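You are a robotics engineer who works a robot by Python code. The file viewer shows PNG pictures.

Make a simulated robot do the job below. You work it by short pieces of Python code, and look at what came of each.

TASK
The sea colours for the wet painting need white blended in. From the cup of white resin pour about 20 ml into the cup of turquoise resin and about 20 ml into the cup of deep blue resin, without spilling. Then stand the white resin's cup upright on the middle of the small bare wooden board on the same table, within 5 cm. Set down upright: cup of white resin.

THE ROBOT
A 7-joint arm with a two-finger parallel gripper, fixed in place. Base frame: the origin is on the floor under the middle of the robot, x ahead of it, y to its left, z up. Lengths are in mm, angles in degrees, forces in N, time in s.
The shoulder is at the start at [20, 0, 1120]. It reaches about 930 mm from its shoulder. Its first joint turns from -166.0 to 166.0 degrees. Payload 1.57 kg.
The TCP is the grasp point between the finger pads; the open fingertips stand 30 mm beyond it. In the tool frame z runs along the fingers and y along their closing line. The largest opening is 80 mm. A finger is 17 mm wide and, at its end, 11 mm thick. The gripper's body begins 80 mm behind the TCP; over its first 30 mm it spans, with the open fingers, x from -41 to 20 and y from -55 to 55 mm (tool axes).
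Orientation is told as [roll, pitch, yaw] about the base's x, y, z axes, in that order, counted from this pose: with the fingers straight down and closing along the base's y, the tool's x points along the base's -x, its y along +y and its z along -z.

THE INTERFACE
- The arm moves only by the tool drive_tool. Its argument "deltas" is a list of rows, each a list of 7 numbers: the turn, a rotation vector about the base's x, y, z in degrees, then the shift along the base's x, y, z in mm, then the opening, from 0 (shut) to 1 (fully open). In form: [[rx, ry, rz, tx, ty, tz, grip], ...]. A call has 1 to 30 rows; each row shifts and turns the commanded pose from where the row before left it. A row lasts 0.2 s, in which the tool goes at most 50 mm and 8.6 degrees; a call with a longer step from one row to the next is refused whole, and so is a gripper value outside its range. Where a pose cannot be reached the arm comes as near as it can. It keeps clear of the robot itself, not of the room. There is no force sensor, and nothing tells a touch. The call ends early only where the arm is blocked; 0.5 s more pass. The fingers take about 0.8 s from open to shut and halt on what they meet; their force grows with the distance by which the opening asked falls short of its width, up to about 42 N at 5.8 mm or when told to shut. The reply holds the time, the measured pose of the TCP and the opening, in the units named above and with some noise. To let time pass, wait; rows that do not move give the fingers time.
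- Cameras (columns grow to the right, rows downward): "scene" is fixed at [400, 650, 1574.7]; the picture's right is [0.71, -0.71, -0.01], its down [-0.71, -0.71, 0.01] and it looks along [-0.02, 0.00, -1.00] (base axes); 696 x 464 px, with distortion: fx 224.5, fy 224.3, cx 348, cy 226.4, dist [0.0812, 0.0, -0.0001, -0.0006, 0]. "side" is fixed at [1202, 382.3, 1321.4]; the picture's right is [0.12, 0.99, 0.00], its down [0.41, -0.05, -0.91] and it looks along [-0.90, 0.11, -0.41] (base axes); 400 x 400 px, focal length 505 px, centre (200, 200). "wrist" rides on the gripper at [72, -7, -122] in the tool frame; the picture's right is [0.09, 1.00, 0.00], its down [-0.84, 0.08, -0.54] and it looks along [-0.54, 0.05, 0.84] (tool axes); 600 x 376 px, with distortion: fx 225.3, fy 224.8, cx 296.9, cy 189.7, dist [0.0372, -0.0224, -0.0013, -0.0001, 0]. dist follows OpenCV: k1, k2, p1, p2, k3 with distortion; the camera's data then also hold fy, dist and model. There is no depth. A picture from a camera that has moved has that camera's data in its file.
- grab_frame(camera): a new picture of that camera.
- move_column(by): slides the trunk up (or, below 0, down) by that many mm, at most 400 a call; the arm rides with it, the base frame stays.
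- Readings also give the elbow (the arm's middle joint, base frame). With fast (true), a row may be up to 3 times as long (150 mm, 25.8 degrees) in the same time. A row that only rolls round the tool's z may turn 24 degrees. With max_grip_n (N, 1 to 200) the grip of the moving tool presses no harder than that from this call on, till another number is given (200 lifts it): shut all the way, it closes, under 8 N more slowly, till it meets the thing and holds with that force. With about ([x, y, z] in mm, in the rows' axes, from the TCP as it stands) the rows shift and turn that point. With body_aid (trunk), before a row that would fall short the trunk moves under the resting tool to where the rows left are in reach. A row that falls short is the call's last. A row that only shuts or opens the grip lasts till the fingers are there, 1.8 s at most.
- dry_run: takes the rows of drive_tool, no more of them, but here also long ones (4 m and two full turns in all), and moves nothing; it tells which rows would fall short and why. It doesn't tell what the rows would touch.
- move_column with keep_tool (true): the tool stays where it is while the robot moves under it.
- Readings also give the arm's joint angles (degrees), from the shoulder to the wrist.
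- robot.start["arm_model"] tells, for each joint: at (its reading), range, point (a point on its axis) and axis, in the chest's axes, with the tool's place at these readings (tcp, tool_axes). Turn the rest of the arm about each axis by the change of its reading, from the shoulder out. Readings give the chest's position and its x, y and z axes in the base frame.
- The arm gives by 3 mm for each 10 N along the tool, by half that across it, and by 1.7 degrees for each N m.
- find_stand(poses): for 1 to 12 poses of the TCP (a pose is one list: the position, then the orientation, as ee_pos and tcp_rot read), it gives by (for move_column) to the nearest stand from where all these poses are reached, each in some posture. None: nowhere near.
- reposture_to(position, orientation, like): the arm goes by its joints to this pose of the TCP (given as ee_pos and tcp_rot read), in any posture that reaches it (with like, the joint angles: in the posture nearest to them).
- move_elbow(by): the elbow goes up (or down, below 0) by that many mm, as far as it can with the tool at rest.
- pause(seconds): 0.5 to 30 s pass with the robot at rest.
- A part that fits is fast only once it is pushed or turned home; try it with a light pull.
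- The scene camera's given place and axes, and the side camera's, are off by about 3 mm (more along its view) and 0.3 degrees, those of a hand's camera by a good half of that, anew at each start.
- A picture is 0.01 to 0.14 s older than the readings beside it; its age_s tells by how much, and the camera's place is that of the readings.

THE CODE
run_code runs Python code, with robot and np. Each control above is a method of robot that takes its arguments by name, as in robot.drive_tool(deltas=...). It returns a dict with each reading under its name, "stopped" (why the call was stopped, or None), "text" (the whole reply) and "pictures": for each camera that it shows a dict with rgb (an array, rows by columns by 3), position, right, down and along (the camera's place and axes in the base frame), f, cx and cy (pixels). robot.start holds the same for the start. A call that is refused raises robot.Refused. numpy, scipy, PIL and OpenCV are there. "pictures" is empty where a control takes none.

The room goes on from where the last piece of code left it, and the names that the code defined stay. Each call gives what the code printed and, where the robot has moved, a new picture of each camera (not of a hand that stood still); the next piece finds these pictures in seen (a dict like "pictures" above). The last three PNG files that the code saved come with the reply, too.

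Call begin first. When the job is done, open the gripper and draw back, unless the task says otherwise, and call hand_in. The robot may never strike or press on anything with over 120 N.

Request:
begin()

```text
The code runs in /workdir/runs/start0.
clock: 0.0
ee_pos: [235.7, 366.5, 1114.3]
tcp_rot: [0.0, 0.0, 0.0]
finger_gap: 80.0
joint angles: [-54.2, 12.0, 6.0, 105.4, -1.4, 62.7, 60.7]
elbow: [80.5, 89.0, 1466.1]
trunk travel left (down, up): [-300.0, 180.0]
chest position: [0.6, 1.3, 1120.0]
chest axes: [[1.0, 0.0, 0.0], [0.0, 1.0, 0.0], [0.0, 0.0, 1.0]]
at 0 s; pictures: scene, wrist, side
```

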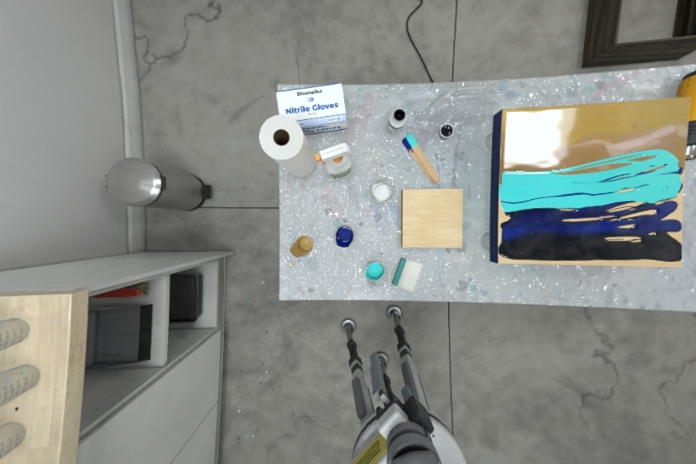

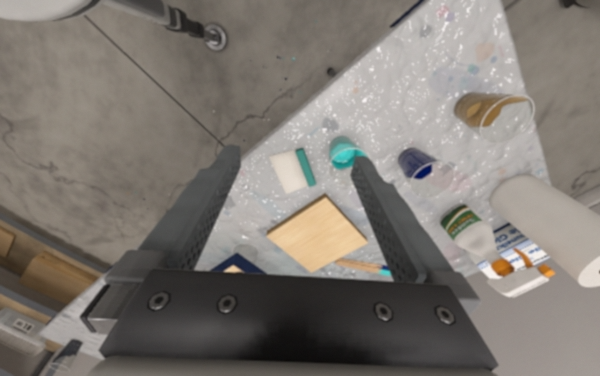

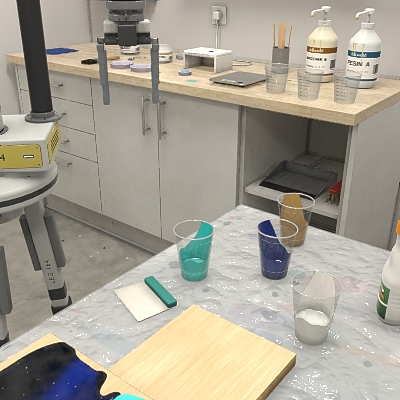

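```python
import cv2, json
from PIL import Image
s=robot.start
print(s.keys())
for k,v in s.items():
    if k!='pictures': print(k,v)
for k,p in s['pictures'].items():
    print(k,{a:b for a,b in p.items() if a!='rgb'})
def save(img,name,box=None,scale=3):
    if box: img=img[box[1]:box[3],box[0]:box[2]]
    im=cv2.resize(img,None,fx=scale,fy=scale,interpolation=cv2.INTER_CUBIC)
    Image.fromarray(im).save(name)
save(s['pictures']['scene']['rgb'],'a.png',(260,70,500,310),4)
save(s['pictures']['side']['rgb'],'b.png',(100,160,400,400),4)
save(s['pictures']['wrist']['rgb'],'c.png',(250,50,600,310),3)
```

```text
dict_keys(['stopped', 'text', 'clock', 'ee_pos', 'tcp_rot', 'finger_gap', 'joint angles', 'elbow', 'trunk travel left (down, up)', 'chest position', 'chest axes', 'pictures', 'arm_model'])
stopped None
text clock: 0.0
ee_pos: [235.7, 366.5, 1114.3]
tcp_rot: [0.0, 0.0, 0.0]
finger_gap: 80.0
joint angles: [-54.2, 12.0, 6.0, 105.4, -1.4, 62.7, 60.7]
elbow: [80.5, 89.0, 1466.1]
trunk travel left (down, up): [-300.0, 180.0]
chest position: [0.6, 1.3, 1120.0]
chest axes: [[1.0, 0.0, 0.0], [0.0, 1.0, 0.0], [0.0, 0.0, 1.0]]
clock 0.0
ee_pos [235.7, 366.5, 1114.3]
tcp_rot [0.0, 0.0, 0.0]
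finger_gap 80.0
joint angles [-54.2, 12.0, 6.0, 105.4, -1.4, 62.7, 60.7]
elbow [80.5, 89.0, 1466.1]
trunk travel left (down, up) [-300.0, 180.0]
chest position [0.6, 1.3, 1120.0]
chest axes [[1.0, 0.0, 0.0], [0.0, 1.0, 0.0], [0.0, 0.0, 1.0]]
arm_model {'at': [-54.16, 12.01, 6.04, 105.37, -1.43, 62.68, 60.72], 'range': [[-164.0, 164.0], [-84.0, 118.0], [-147.0, 147.0], [2.0, 147.0], [-164.0, 164.0], [-115.0, 115.0], [-172.0, 172.0]], 'point': [[20.0, 0.0, -140.0], [20.0, 0.0, 0.0], [33.2, 18.2, 105.6], [80.4, 89.8, 345.0], [136.1, 187.4, 325.5], [236.6, 366.6, 219.4], [236.6, 366.6, 149.4]], 'axis': [[0.0, 0.0, -1.0], [-0.8107, 0.5855, 0.0], [0.1219, 0.1687, 0.9781], [-0.8664, 0.4989, 0.0219], [0.4346, 0.775, -0.4588], [-0.8723, 0.489, -0.0003], [0.0003, 0.0, -1.0]], 'slides': [False, False, False, False, False, False, False], 'tcp': [236.7, 366.6, -5.6], 'tool_axes': [[-1.0, 0.0, -0.0003], [0.0, 1.0, 0.0], [0.0003, 0.0, -1.0]]}
scene {'position': array([ 400. ,  650. , 1574.7]), 'right': array([ 0.7071, -0.7071, -0.0119]), 'down': array([-0.707 , -0.7072,  0.0101]), 'along': array([-0.0155,  0.0013, -0.9999]), 'f': 224.5, 'cx': 348.0, 'cy': 226.4, 'fy': 224.3, 'dist': array([ 0.0812,  0.    , -0.0001, -0.0006,  0.    ]), 'model': 'radial', 'age_s': 0.061}
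wrist {'position': array([ 166.3,  359.4, 1237.8]), 'right': array([-9.170e-02,  9.958e-01, -9.000e-04]), 'down': array([0.8369, 0.0775, 0.5418]), 'along': array([ 0.5395,  0.049 , -0.8405]), 'f': 225.3, 'cx': 296.9, 'cy': 189.7, 'fy': 224.8, 'dist': array([ 0.0372, -0.0224, -0.0013, -0.0001,  0.    ]), 'model': 'radial', 'age_s': 0.041}
side {'position': array([1202. ,  382.3, 1321.4]), 'right': array([0.1192, 0.9929, 0.    ]), 'down': array([ 0.4119, -0.0494, -0.9099]), 'along': array([-0.9034,  0.1085, -0.4149]), 'f': 505.2, 'cx': 200.0, 'cy': 200.0, 'age_s': 0.099}
at 0 s; pictures: a.png, b.png, c.png
```

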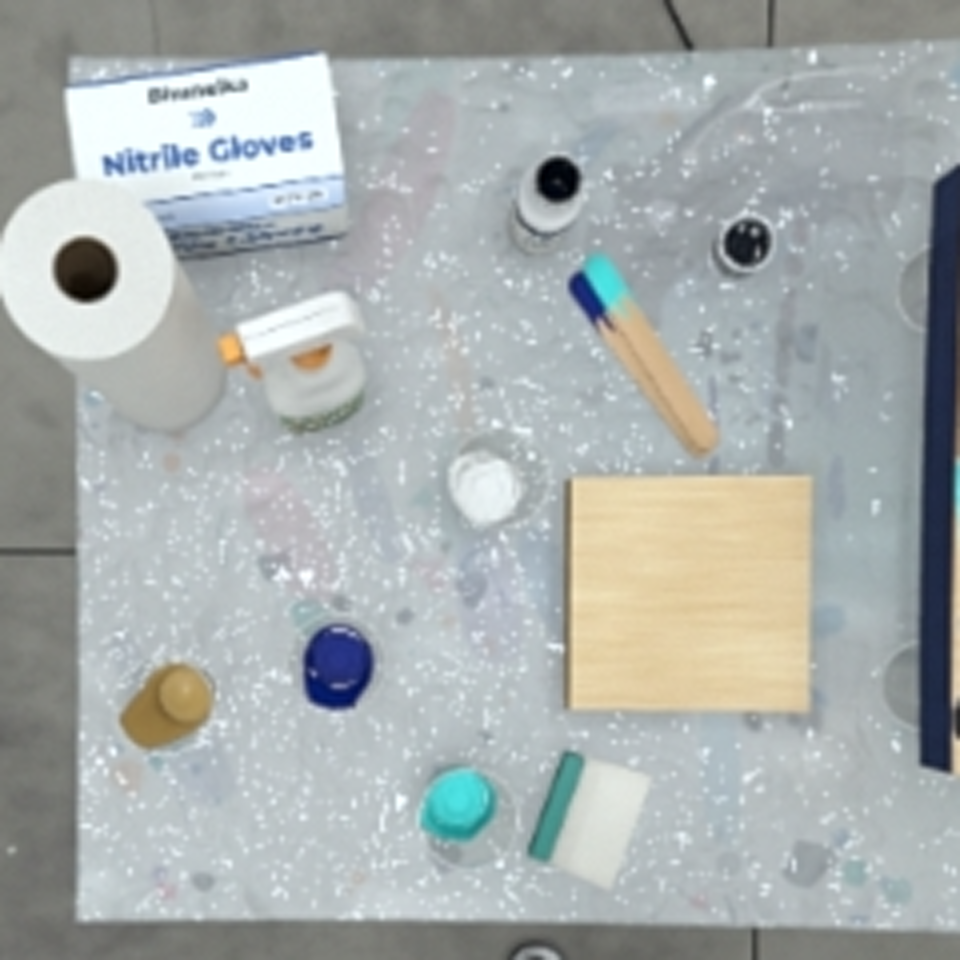

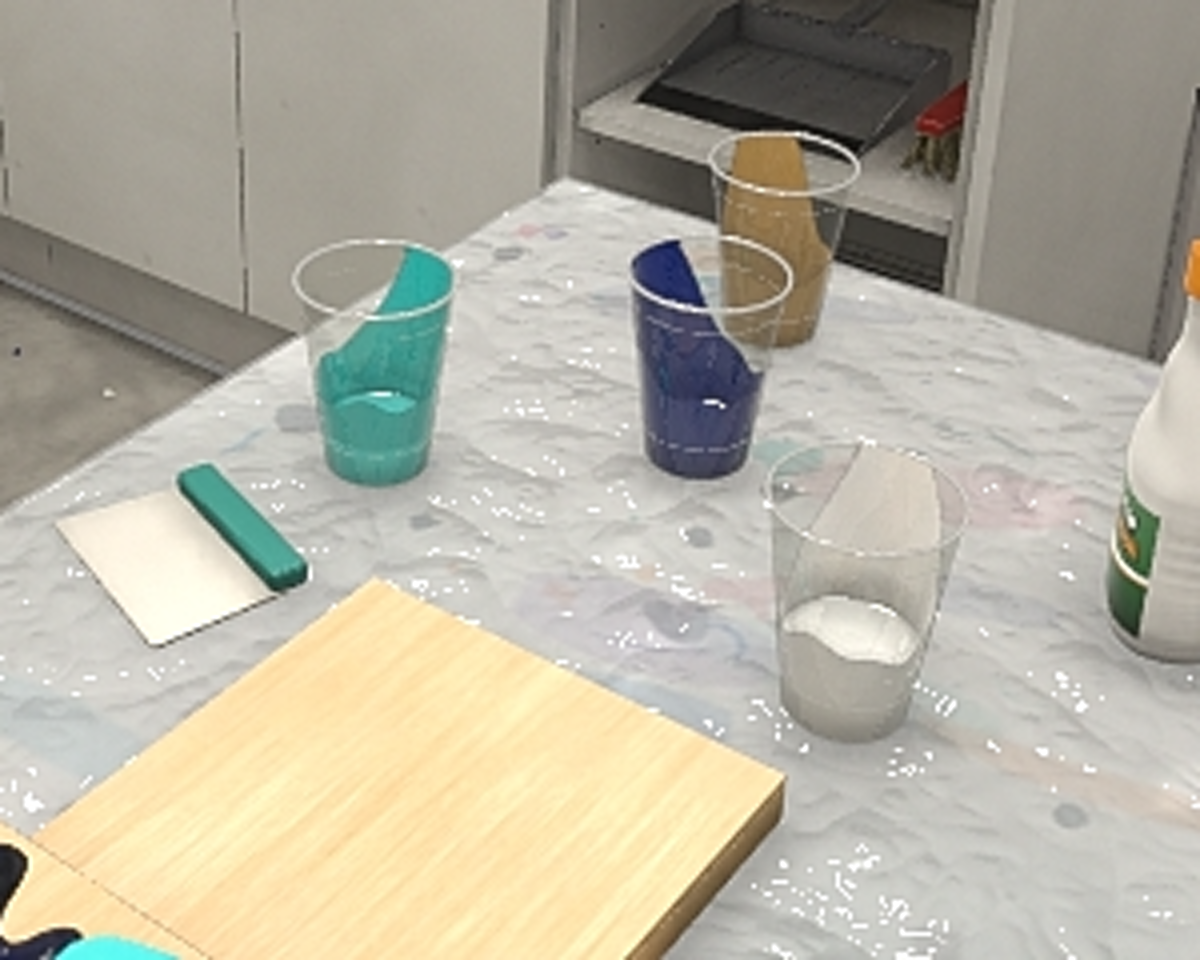

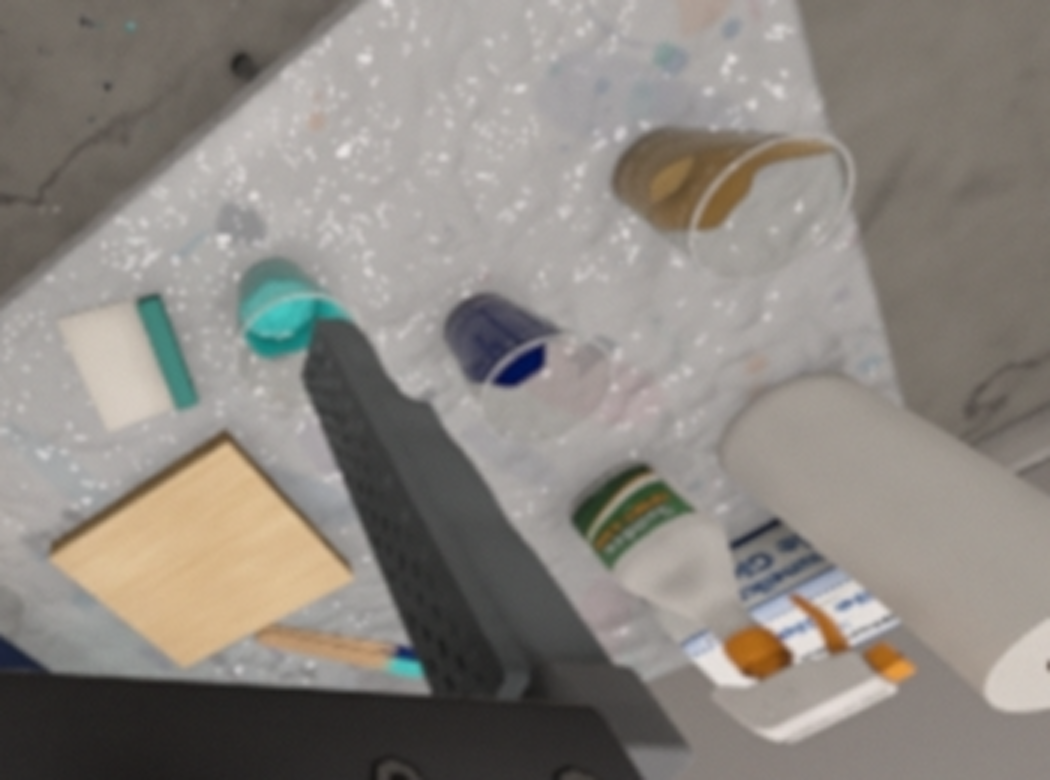

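```python
from scipy.spatial.transform import Rotation as Rot
from scipy.optimize import least_squares
np.set_printoptions(precision=2,suppress=True,linewidth=150)
def Kd(p):
    K=np.array([[p['f'],0,p['cx']],[0,p.get('fy',p['f']),p['cy']],[0,0,1.]])
    return K,np.array(p.get('dist',np.zeros(5)),float)
def Rc(p): return np.array([p['right'],p['down'],p['along']],float)
def proj(p,X):
    X=np.atleast_2d(np.array(X,float)); K,d=Kd(p)
    Y=(X-p['position'])@Rc(p).T
    uv,_=cv2.projectPoints(Y,np.zeros(3),np.zeros(3),K,d)
    return uv.reshape(-1,2)
def ray(p,uv):
    K,d=Kd(p)
    n=cv2.undistortPoints(np.array([[uv]],float),K,d).reshape(2)
    v=np.array([n[0],n[1],1.])@Rc(p)
    return np.array(p['position'],float),v/np.linalg.norm(v)
def atz(p,uv,z):
    o,v=ray(p,uv); return o+v*(z-o[2])/v[2]
def tri(obs):
    A=np.zeros((3,3));b=np.zeros(3);rs=[ray(p,uv) for p,uv in obs]
    for o,v in rs:
        M=np.eye(3)-np.outer(v,v);A+=M;b+=M@o
    X=np.linalg.solve(A,b)
    return X,[np.linalg.norm(np.cross(X-o,v)) for o,v in rs]
P0=s['pictures']
sc=lambda x,y:(260+(x+.5)/4-.5,70+(y+.5)/4-.5)
sd=lambda x,y:(100+(x+.5)/4-.5,160+(y+.5)/4-.5)
wr=lambda x,y:(250+(x+.5)/3-.5,50+(y+.5)/3-.5)
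print('board1',tri([(P0['scene'],sc(569,709)),(P0['side'],sd(377,578)),(P0['wrist'],wr(227,441))]))
print('board2',tri([(P0['scene'],sc(572,477)),(P0['side'],sd(785,775)),(P0['wrist'],wr(351,580))]))
print('board3',tri([(P0['scene'],sc(812,477)),(P0['wrist'],wr(184,667))]))
print('board4',tri([(P0['scene'],sc(811,711)),(P0['wrist'],wr(54,557))]))
print('table corner',tri([(P0['scene'],sc(77,918)),(P0['side'],sd(566,178))]))
print('scraper',tri([(P0['scene'],sc(611,889)),(P0['side'],sd(55,524)),(P0['wrist'],wr(59,319))]))
print('scraper',tri([(P0['scene'],sc(651,776)),(P0['side'],sd(154,645)),(P0['wrist'],wr(108,430))]))
print('turq rim',tri([(P0['scene'],sc(467,818)),(P0['side'],sd(374,279))]))
print('blue rim',tri([(P0['scene'],sc(336,668)),(P0['side'],sd(712,274)),(P0['wrist'],wr(548,387))]))
print('white rim',tri([(P0['scene'],sc(497,479)),(P0['side'],sd(866,497))]))
print('gold rim',tri([(P0['side'],sd(784,162)),(P0['wrist'],wr(772,205))]))
```

```text
board1 (array([470.99, 460.97, 782.41]), [np.float64(5.562926512070368), np.float64(2.2538089475527543), np.float64(4.006359268721754)])
board2 (array([616.08, 602.78, 783.57]), [np.float64(6.2375330261651), np.float64(2.0834591002388048), np.float64(5.2248289183160725)])
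board3 (array([759.3 , 460.84, 781.17]), [np.float64(3.3174766909898046), np.float64(3.3174766909897095)])
board4 (array([615.86, 320.1 , 781.52]), [np.float64(0.9949577727618448), np.float64(0.9949577727618758)])
table corner (array([ 25.85, 636.9 , 762.21]), [np.float64(4.976369063477939), np.float64(4.976369063477565)])
scraper (array([384.49, 317.64, 763.33]), [np.float64(5.262759164434728), np.float64(3.718434918583801), np.float64(1.7724176985419189)])
scraper (array([481.66, 362.88, 763.4 ]), [np.float64(6.067748233672547), np.float64(2.935588269819032), np.float64(3.493693526666847)])
turq rim (array([344.65, 476.51, 864.48]), [np.float64(4.725350311659265), np.float64(4.72535031165936)])
blue rim (array([356.99, 635.95, 864.36]), [np.float64(1.9845933197784857), np.float64(0.7474282784391856), np.float64(1.9338604876368508)])
white rim (array([550.02, 650.73, 864.03]), [np.float64(2.987620707897024), np.float64(2.987620707897035)])
gold rim (array([237.54, 706.16, 866.07]), [np.float64(1.0465268327760733), np.float64(1.0465268327760593)])
at 0 s; pictures: none, as the robot has not moved
```

```python
AM=s['arm_model']
q0=np.array(AM['at']);PT=np.array(AM['point']);AX=np.array(AM['axis']);AX/=np.linalg.norm(AX,axis=1)[:,None]
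RNG=np.array(AM['range']);TCP0=np.array(AM['tcp']);RT0=np.array(AM['tool_axes']).T
RD=np.diag([-1.,1,-1])
def fk(q,chest=(0.6,1.3,1120),full=False):
    R=np.eye(3);t=np.zeros(3);pts=[]
    for i in range(7):
        pts.append(R@PT[i]+t+chest)
        Ri=Rot.from_rotvec(AX[i]*np.radians(q[i]-q0[i])).as_matrix()
        t=R@(PT[i]-Ri@PT[i])+t;R=R@Ri
    p=R@TCP0+t+chest
    return (p,R@RT0,np.array(pts)) if full else (p,R@RT0)
def R2rpy(R): return Rot.from_matrix(R@RD.T).as_euler('xyz',degrees=True)
def rpy2R(r): return Rot.from_euler('xyz',r,degrees=True).as_matrix()@RD
def toolR(az,pitch,camtop=True):
    a,p=np.radians([az,pitch])
    z=np.array([np.cos(a)*np.cos(p),np.sin(a)*np.cos(p),-np.sin(p)])
    x=np.array([np.cos(a)*np.sin(p),np.sin(a)*np.sin(p),np.cos(p)])
    if not camtop: x=-x
    return np.array([x,np.cross(z,x),z]).T
def ik(p,R,qs,chest,w=0.02):
    def f(q):
        pp,RR=fk(q,chest)
        return np.r_[pp-p,Rot.from_matrix(RR@R.T).as_rotvec()*300,w*(q-qs)]
    r=least_squares(f,np.clip(qs,RNG[:,0]+1,RNG[:,1]-1),bounds=(RNG[:,0],RNG[:,1]))
    return r.x,np.linalg.norm(r.fun[:6])
print(fk(np.zeros(7),full=True))
for n,uv,z in [('spray base',sc(315,400),800),('spray top',sc(290,325),980),('roll top',sc(86,269),1020),('roll base',sc(165,375),762),('bottle',sc(558,178),860),('bottle2',sc(745,243),830),('canvas c1',(497,263),830),('canvas c2',(502,110),830)]:
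    print(n,atz(P0['scene'],uv,z))
print('rolltop',tri([(P0['scene'],sc(86,269)),(P0['wrist'],wr(1060,665))]))
print('spray nozzle',tri([(P0['scene'],sc(232,349)),(P0['wrist'],wr(892,662))]))
for az in (50,60,70,80,90):
  for pit in (15,25,35):
    R=toolR(az,pit)
    print(az,pit,robot.find_stand(poses=[[550,651,815]+list(R2rpy(R))])['text'].replace('\n',' | ')[:150])
```

```text
(array([  20.56,    1.36, 2044.99]), array([[ 1.,  0.,  0.],
       [-0.,  1.,  0.],
       [-0., -0.,  1.]]), array([[  20.6 ,    1.3 ,  980.  ],
       [  20.6 ,    1.3 , 1120.  ],
       [  20.62,    1.25, 1227.97],
       [  54.8 ,    1.32, 1479.95],
       [  20.57,    1.32, 1588.75],
       [  20.58,    1.33, 1819.99],
       [  20.6 ,    1.35, 1889.99]]))
spray base [502.35 811.96 800.  ]
spray top [501.34 820.05 980.  ]
roll top [ 430.36  918.66 1020.  ]
roll base [427.84 930.24 762.  ]
bottle [746.04 784.6  860.  ]
bottle2 [827.11 646.88 830.  ]
canvas c1 [641.88 232.46 830.  ]
canvas c2 [983.49 568.32 830.  ]
rolltop (array([438.96, 926.83, 992.52]), [np.float64(8.556711110482436), np.float64(8.556711110482626)])
spray nozzle (array([465.1 , 836.94, 974.56]), [np.float64(1.2954427903534111), np.float64(1.2954427903532924)])
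50 15 by: -200.0
50 25 by: -200.0
50 35 by: -100.0
60 15 by: -200.0
60 25 by: -200.0
60 35 by: -100.0
70 15 by: -200.0
70 25 by: -200.0
70 35 by: None
80 15 by: -200.0
80 25 by: None
80 35 by: None
90 15 by: None
90 25 by: None
90 35 by: None
at 0 s; pictures: scene, wrist, side
```

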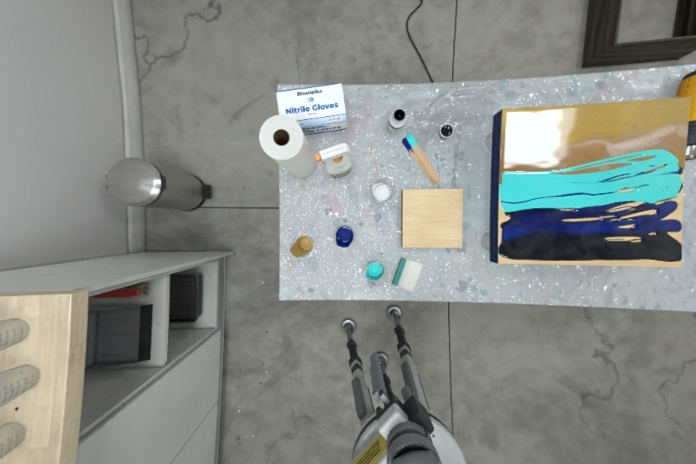

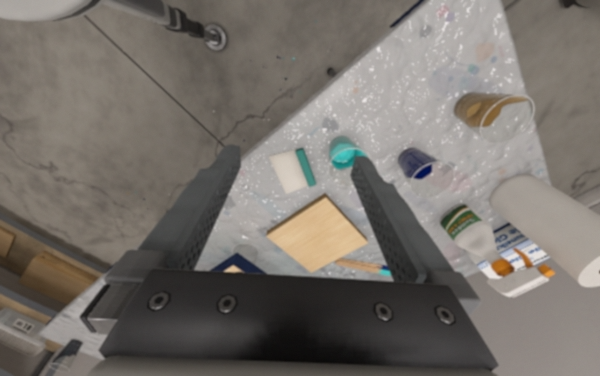

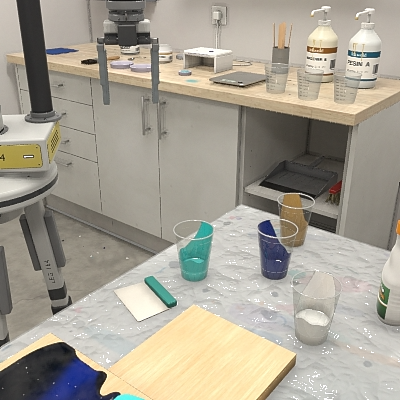

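```python
rng=np.random.default_rng(0)
def sols(p,R,ch,n=25):
    out=[]
    for i in range(n):
        qs=np.array([-55,60,rng.uniform(-40,40),60,rng.uniform(-160,160),rng.uniform(-60,60),rng.uniform(-170,170)])
        q,e=ik(np.array(p,float),R,qs,ch,w=0.003)
        if e<1.0:
            m=np.min(np.minimum(q-RNG[:,0],RNG[:,1]-q))
            out.append((m,q,fk(q,ch,True)[2][3]))
    out.sort(key=lambda a:-a[0]);return out
for cz in (920,980):
  ch=np.array([0.6,1.3,cz])
  for az in (40,48,56,64):
    for pit in (25,32):
        o=sols([550,651,815],toolR(az,pit),ch,12)
        print(cz,az,pit,len(o))
        for m,q,e in o[:2]: print('    ',round(m),q.round(0),e.round(0))
```

```text
920 40 25 12
     49 [-74.  69. -45.  61. -55.  -7. -82.] [ 137.  327. 1026.]
     48 [ -71.   66.  -35.   61.  -21.   -4. -124.] [ 152.  316. 1040.]
920 40 32 12
     53 [-45.  63.  20.  55.  92. -21.  79.] [ 250.  247. 1053.]
     52 [ -39.   66.   34.   55.  -98.   28. -102.] [ 272.  232. 1041.]
920 48 25 12
     47 [ -64.   63.  -25.   62.  -34.  -10. -125.] [ 181.  296. 1055.]
     44 [-77.  74. -58.  62. -51. -23. -78.] [ 127.  337. 1002.]
920 48 32 12
     55 [-43.  62.  20.  57.  98. -13.  68.] [ 259.  236. 1058.]
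     55 [-46.  62.  12.  57. 109.  -9.  64.] [ 245.  246. 1062.]
920 56 25 12
     56 [ -59.   62.  -20.   62.  -52.  -17. -115.] [ 202.  282. 1058.]
     53 [ -65.   65.  -34.   62.  -53.  -22. -103.] [ 180.  301. 1045.]
920 56 32 12
     49 [-30.  69.  46.  57.  91. -17.  49.] [ 307.  194. 1028.]
     46 [-49.  61.   1.  57.  50.   7. 126.] [ 239.  251. 1063.]
920 64 25 12
     54 [ -46.   62.    2.   60.  -71.  -16. -118.] [ 252.  242. 1059.]
     53 [-50.  62.  -7.  60. 111.  20.  66.] [ 238.  255. 1058.]
920 64 32 12
     52 [-57.  64. -22.  54.  89.  25. 100.] [ 217.  276. 1049.]
     52 [-54.  63. -17.  54.  85.  22. 100.] [ 224.  269. 1052.]
980 40 25 12
     49 [-47.  69.  16.  59.  51. -23. 123.] [ 252.  260. 1081.]
     49 [-45.  69.  20.  59.  50. -24. 120.] [ 259.  255. 1079.]
980 40 32 12
     50 [-61.  68. -16.  55. -60.   5. -99.] [ 196.  300. 1082.]
     46 [-39.  72.  35.  55.  70. -27.  88.] [ 280.  238. 1066.]
980 48 25 12
     47 [ -67.   71.  -33.   61.  -27.  -15. -123.] [ 172.  317. 1069.]
     44 [ -71.   74.  -42.   61.  -33.  -17. -109.] [ 157.  327. 1056.]
980 48 32 12
     51 [ -50.   67.    3.   56. -105.    5.  -75.] [ 239.  267. 1091.]
     51 [ -50.   67.    4.   56. -105.    5.  -76.] [ 240.  266. 1091.]
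980 56 25 12
     45 [ -67.   73.  -38.   61.  -41.  -25. -109.] [ 178.  316. 1061.]
     45 [ -59.   69.  -20.   61.  -39.  -19. -127.] [ 209.  293. 1082.]
980 56 32 12
     51 [-43.  67.  13.  56.  48.  -0. 117.] [ 267.  243. 1087.]
     49 [-60.  69. -25.  56. -74. -17. -89.] [ 204.  296. 1080.]
980 64 25 12
     49 [ -54.   69.  -16.   58.  -55.  -25. -120.] [ 231.  278. 1078.]
     48 [ -51.   68.  -10.   58.  -57.  -22. -124.] [ 243.  268. 1082.]
980 64 32 12
     50 [-47.  68.   0.  54.  84.  14.  87.] [ 257.  255. 1084.]
     50 [-45.  68.   4.  54.  80.  13.  88.] [ 263.  249. 1083.]
at 0 s; pictures: none, as the robot has not moved
```

```python
import time
ST={'p':np.array(s['ee_pos'],float),'R':rpy2R(s['tcp_rot']),'g':1.0,'last':s}
def show(r):
    print('t',r['clock'],'pos',r['ee_pos'],'rot',r['tcp_rot'],'gap',r['finger_gap'],'q',r['joint angles'],'elb',r['elbow'],'chest',r['chest position'],'stopped',r['stopped'])
def mkrows(p0,R0,p1,R1,g,vmax=25,wmax=5,n=None,smooth=True):
    rv=Rot.from_matrix(R1@R0.T).as_rotvec(degrees=True);d=np.array(p1,float)-p0
    if n is None:
        n=int(np.ceil(max(np.linalg.norm(d)/vmax,np.linalg.norm(rv)/wmax,1)*(1.5 if smooth else 1)))
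    t=np.linspace(0,1,n+1)
    if smooth: t=3*t**2-2*t**3
    return [list(rv*k)+list(d*k)+[g] for k in np.diff(t)]
def drive(rows,**kw):
    for i in range(0,len(rows),30):
        ch=[[float(x) for x in row] for row in rows[i:i+30]]
        r=robot.drive_tool(deltas=ch,**kw)
        for row in ch:
            ST['R']=Rot.from_rotvec(row[:3],degrees=True).as_matrix()@ST['R'];ST['p']=ST['p']+np.array(row[3:6]);ST['g']=row[6]
        ST['last']=r
        if r['stopped']:
            print('STOPPED',r['text']);sync(r);break
    return r
def sync(r):
    ST['p']=np.array(r['ee_pos'],float);ST['R']=rpy2R(r['tcp_rot']);ST['last']=r
def goto(p,R=None,g=None,vmax=25,wmax=5,n=None,**kw):
    if R is None:R=ST['R']
    if g is None:g=ST['g']
    r=drive(mkrows(ST['p'],ST['R'],p,R,g,vmax,wmax,n),**kw);show(r);return r
def dry(poses):
    p,R=ST['p'],ST['R'];rows=[]
    for p1,R1 in poses:
        rows+=mkrows(p,R,p1,R1,ST['g'],n=1);p,R=np.array(p1,float),R1
    r=robot.dry_run(deltas=[[float(x) for x in row] for row in rows]);print(r['text']);return r
r=drive([[0,0,14,0,0,0,1]]*14);show(r)
print(r['text'], r['pictures'].keys())
dry([([330,440,1060],toolR(35,60))])
```

```text
t 3.4 pos [235.8, 366.7, 1114.6] rot [0.3, 0.1, -163.9] gap 80.0 q [-31.2, 14.0, 33.0, 105.1, -8.7, 63.5, -128.7] elb [110.3, 75.8, 1462.9] chest [0.7, 1.3, 1120.0] stopped None
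clock: 3.4
ee_pos: [235.8, 366.7, 1114.6]
tcp_rot: [0.3, 0.1, -163.9]
finger_gap: 80.0
joint angles: [-31.2, 14.0, 33.0, 105.1, -8.7, 63.5, -128.7]
elbow: [110.3, 75.8, 1462.9]
joints allow a turn about the tool's z of: [310.0, -90.0]
trunk travel left (down, up): [-300.0, 180.0]
chest position: [0.7, 1.3, 1120.0]
chest axes: [[1.0, 0.0, -0.0001], [0.0, 1.0, 0.0], [0.0001, 0.0, 1.0]] dict_keys([])
every row is in reach
at 3 s; pictures: scene, wrist, side
```

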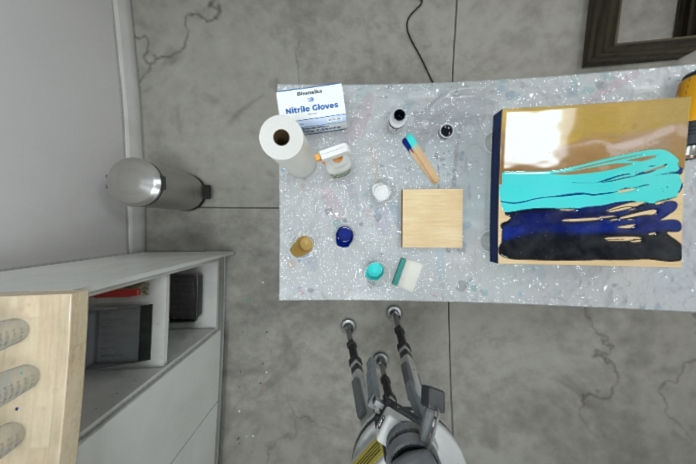

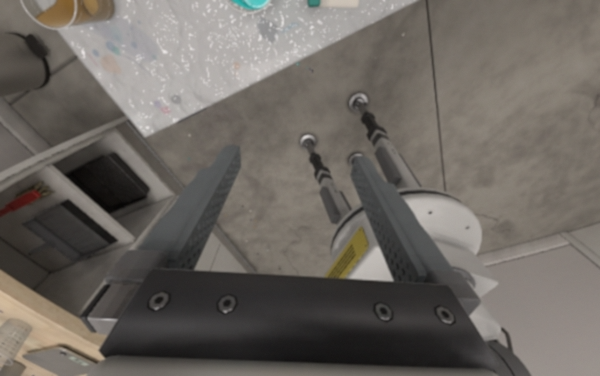

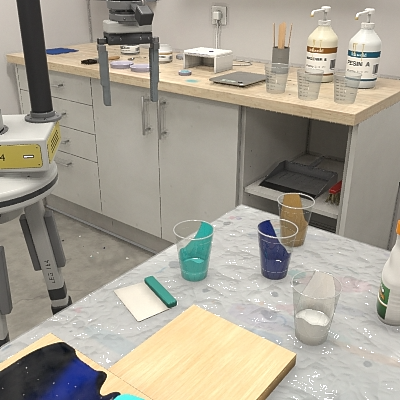

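```python
def grab(cam,n=1):
    ims=[];ps=[]
    for i in range(n):
        r=robot.grab_frame(camera=cam);p=r['pictures'][cam];ims.append(p['rgb'].astype(float));ps.append(p)
    p=dict(ps[-1]);p['avg']=np.mean(ims,0);p['rgb']=np.clip(p['avg']+.5,0,255).astype(np.uint8)
    for k in ('position','right','down','along'): p[k]=np.mean([q[k] for q in ps],0)
    p['reply']=r
    return p
B_side=grab('side',8);B_scene=grab('scene',4)
print(B_side['reply']['text'])
save(B_side['rgb'],'a.png',(165,205,310,295),8)
save(B_side['rgb'],'b.png',(275,260,355,355),10)
goto([330,440,1110],toolR(35,55),vmax=30,wmax=6)
r=robot.move_column(by=-120);show(r);sync(r)
```

```text
taken
t 5.7 pos [329.0, 439.9, 1109.5] rot [-0.1, 34.8, -144.8] gap 80.0 q [-38.7, 15.4, 25.6, 110.7, -45.3, 30.8, -118.9] elb [108.9, 91.6, 1458.0] chest [0.6, 1.2, 1120.0] stopped None
t 7.7 pos [330.1, 440.5, 990.1] rot [-0.1, 34.8, -144.9] gap 80.0 q [-41.2, 15.2, 22.7, 110.6, -43.9, 30.3, -119.9] elb [107.0, 94.3, 1337.2] chest [0.5, -0.2, 1000.2] stopped None
at 8 s; pictures: scene, wrist, side, a.png, b.png
```

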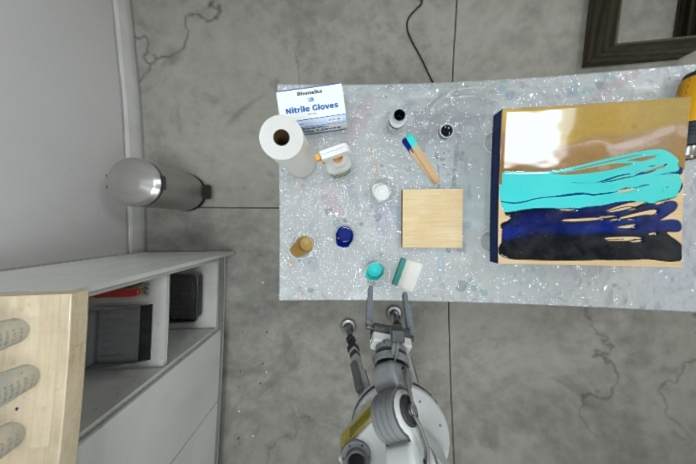

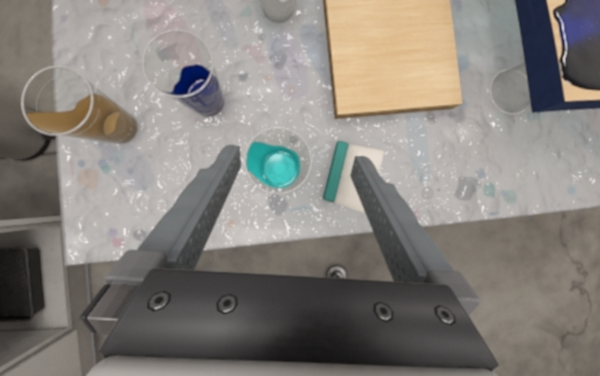

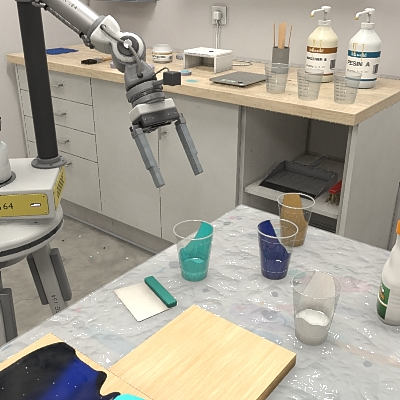

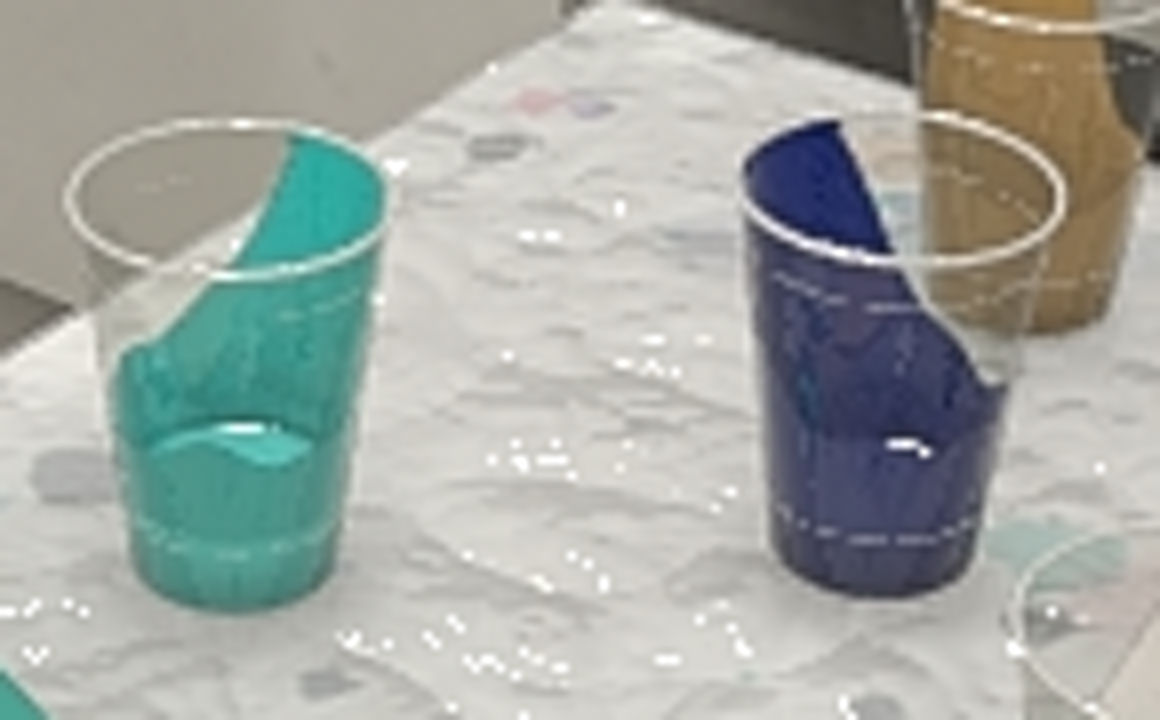

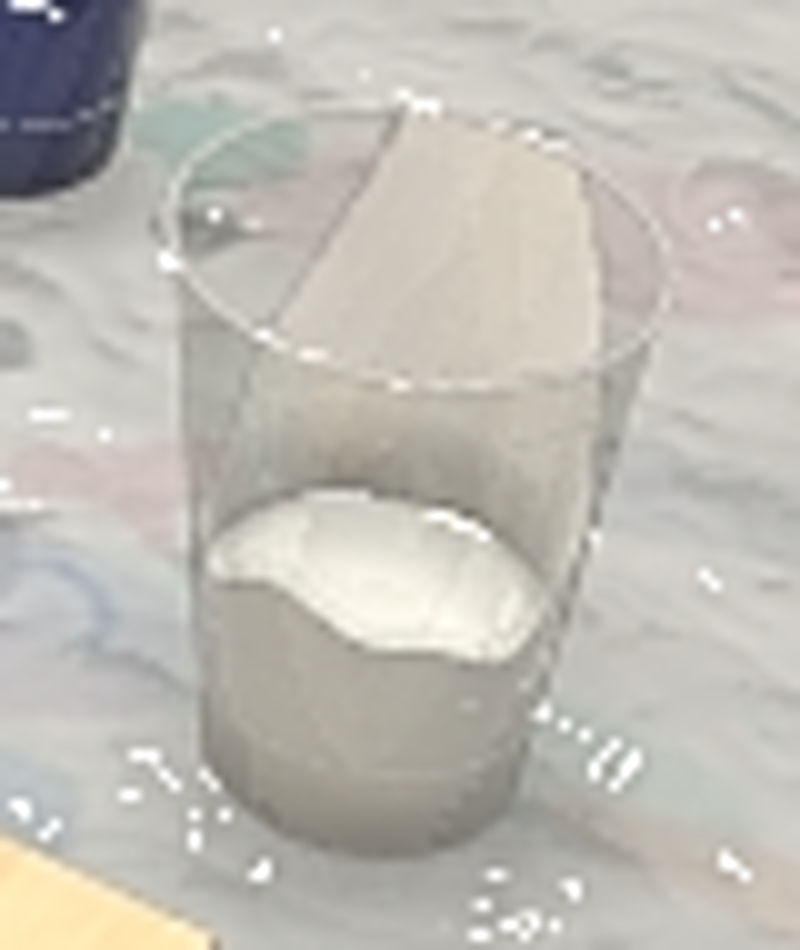

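```python
V={}
V['a']=grab('wrist',3)
goto([340,470,935],toolR(35,35),vmax=25,wmax=5)
V['t1']=grab('wrist',4)
goto([345,625,935],toolR(35,35),vmax=25,wmax=5)
V['b1']=grab('wrist',4)
save(V['t1']['rgb'],'a.png',(150,40,450,290),4)
save(V['b1']['rgb'],'b.png',(150,40,450,290),4)
```

```text
t 9.4 pos [339.2, 471.8, 935.4] rot [-0.1, 55.0, -145.3] gap 80.0 q [-58.3, 23.5, 8.2, 120.4, -118.0, 31.0, -41.9] elb [109.4, 152.5, 1315.6] chest [0.5, -0.1, 1000.2] stopped None
t 11.8 pos [345.0, 625.3, 933.2] rot [0.0, 55.0, -145.3] gap 80.0 q [-66.2, 41.2, 7.8, 88.1, -90.2, 33.2, -70.8] elb [120.9, 243.3, 1248.9] chest [0.1, -0.6, 999.9] stopped None
at 12 s; pictures: scene, wrist, side, a.png, b.png
```

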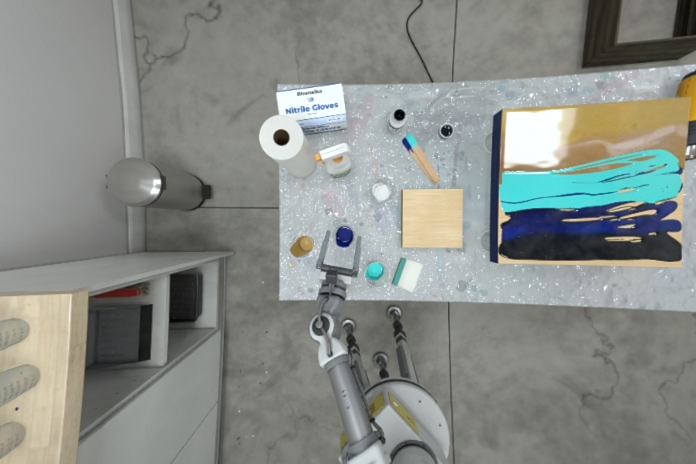

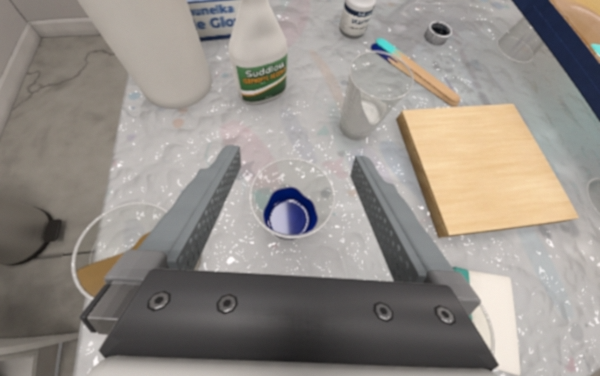

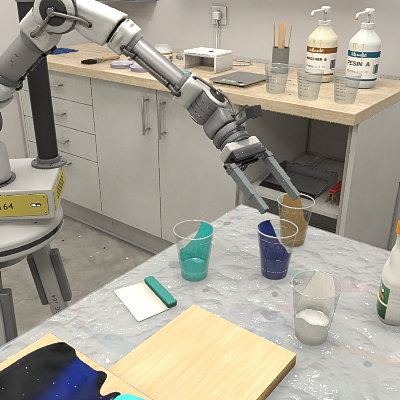

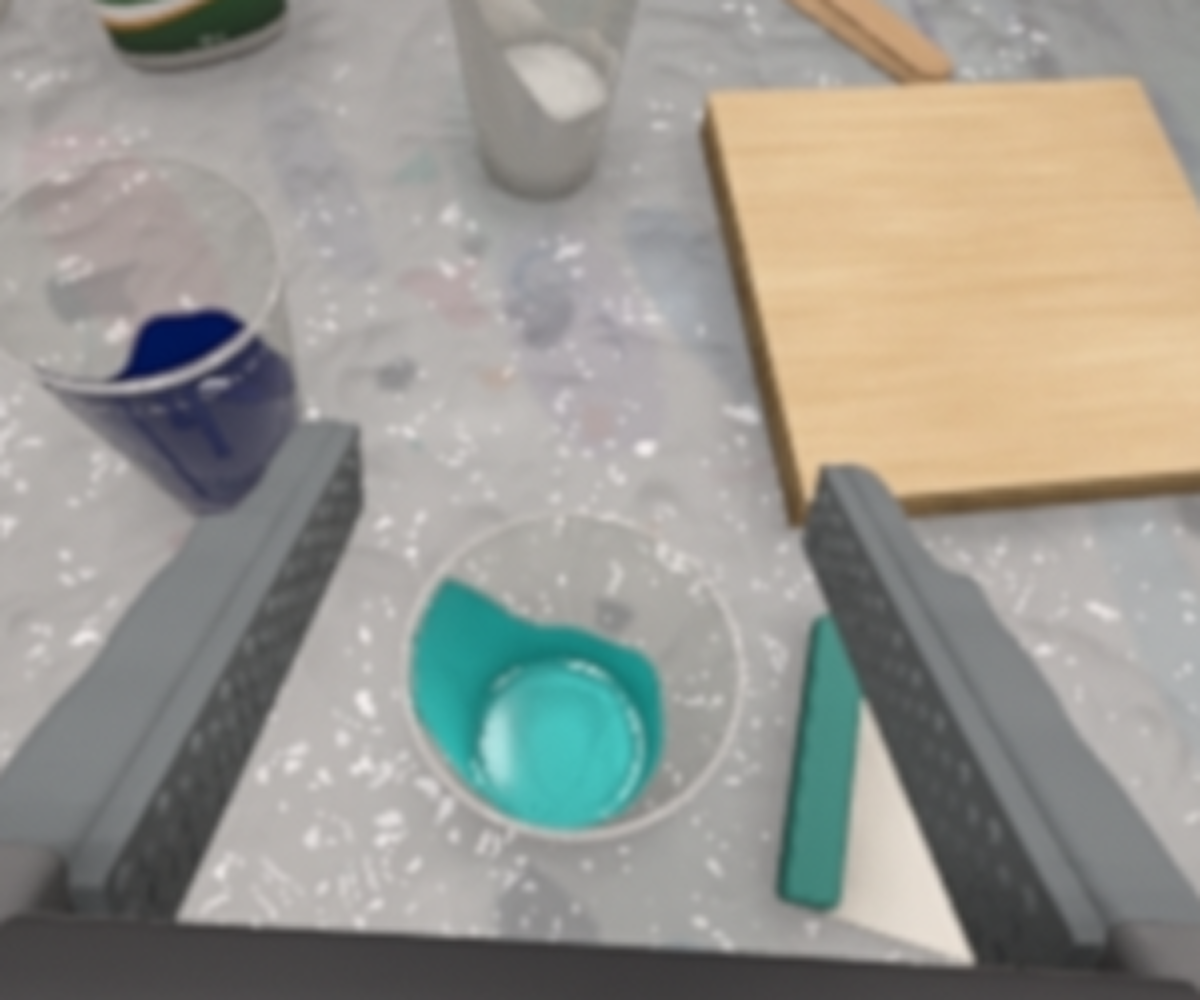

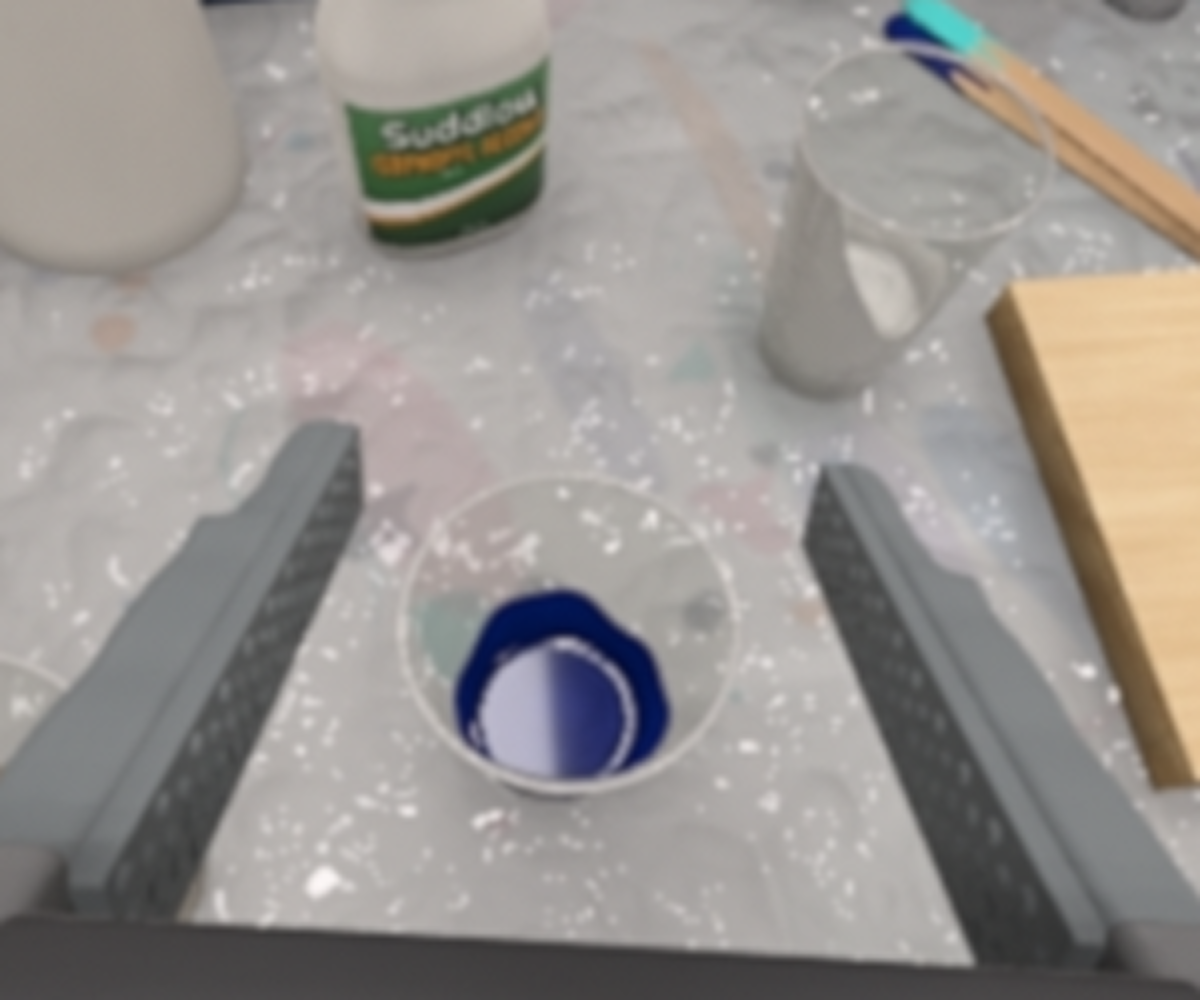

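```python
goto([455,570,935],toolR(42,32),vmax=25,wmax=5)
V['w1']=grab('wrist',4)
goto([545,645,935],toolR(42,32),vmax=25,wmax=5)
V['w2']=grab('wrist',4)
save(V['w1']['rgb'],'a.png',(150,20,450,270),4)
save(V['w2']['rgb'],'b.png',(150,40,450,290),4)
```

```text
t 14.1 pos [457.3, 567.4, 933.6] rot [-0.3, 58.2, -138.3] gap 80.0 q [-50.8, 39.7, 7.7, 92.8, -124.5, 18.3, -50.4] elb [176.0, 202.8, 1254.1] chest [0.1, -0.6, 999.9] stopped None
t 16.1 pos [545.9, 643.8, 934.5] rot [-0.3, 58.1, -138.3] gap 80.0 q [-47.6, 57.8, 12.3, 57.9, -71.8, 16.7, -111.3] elb [229.2, 241.6, 1166.7] chest [-0.9, -0.1, 1000.5] stopped None
at 16 s; pictures: scene, wrist, side, a.png, b.png
```

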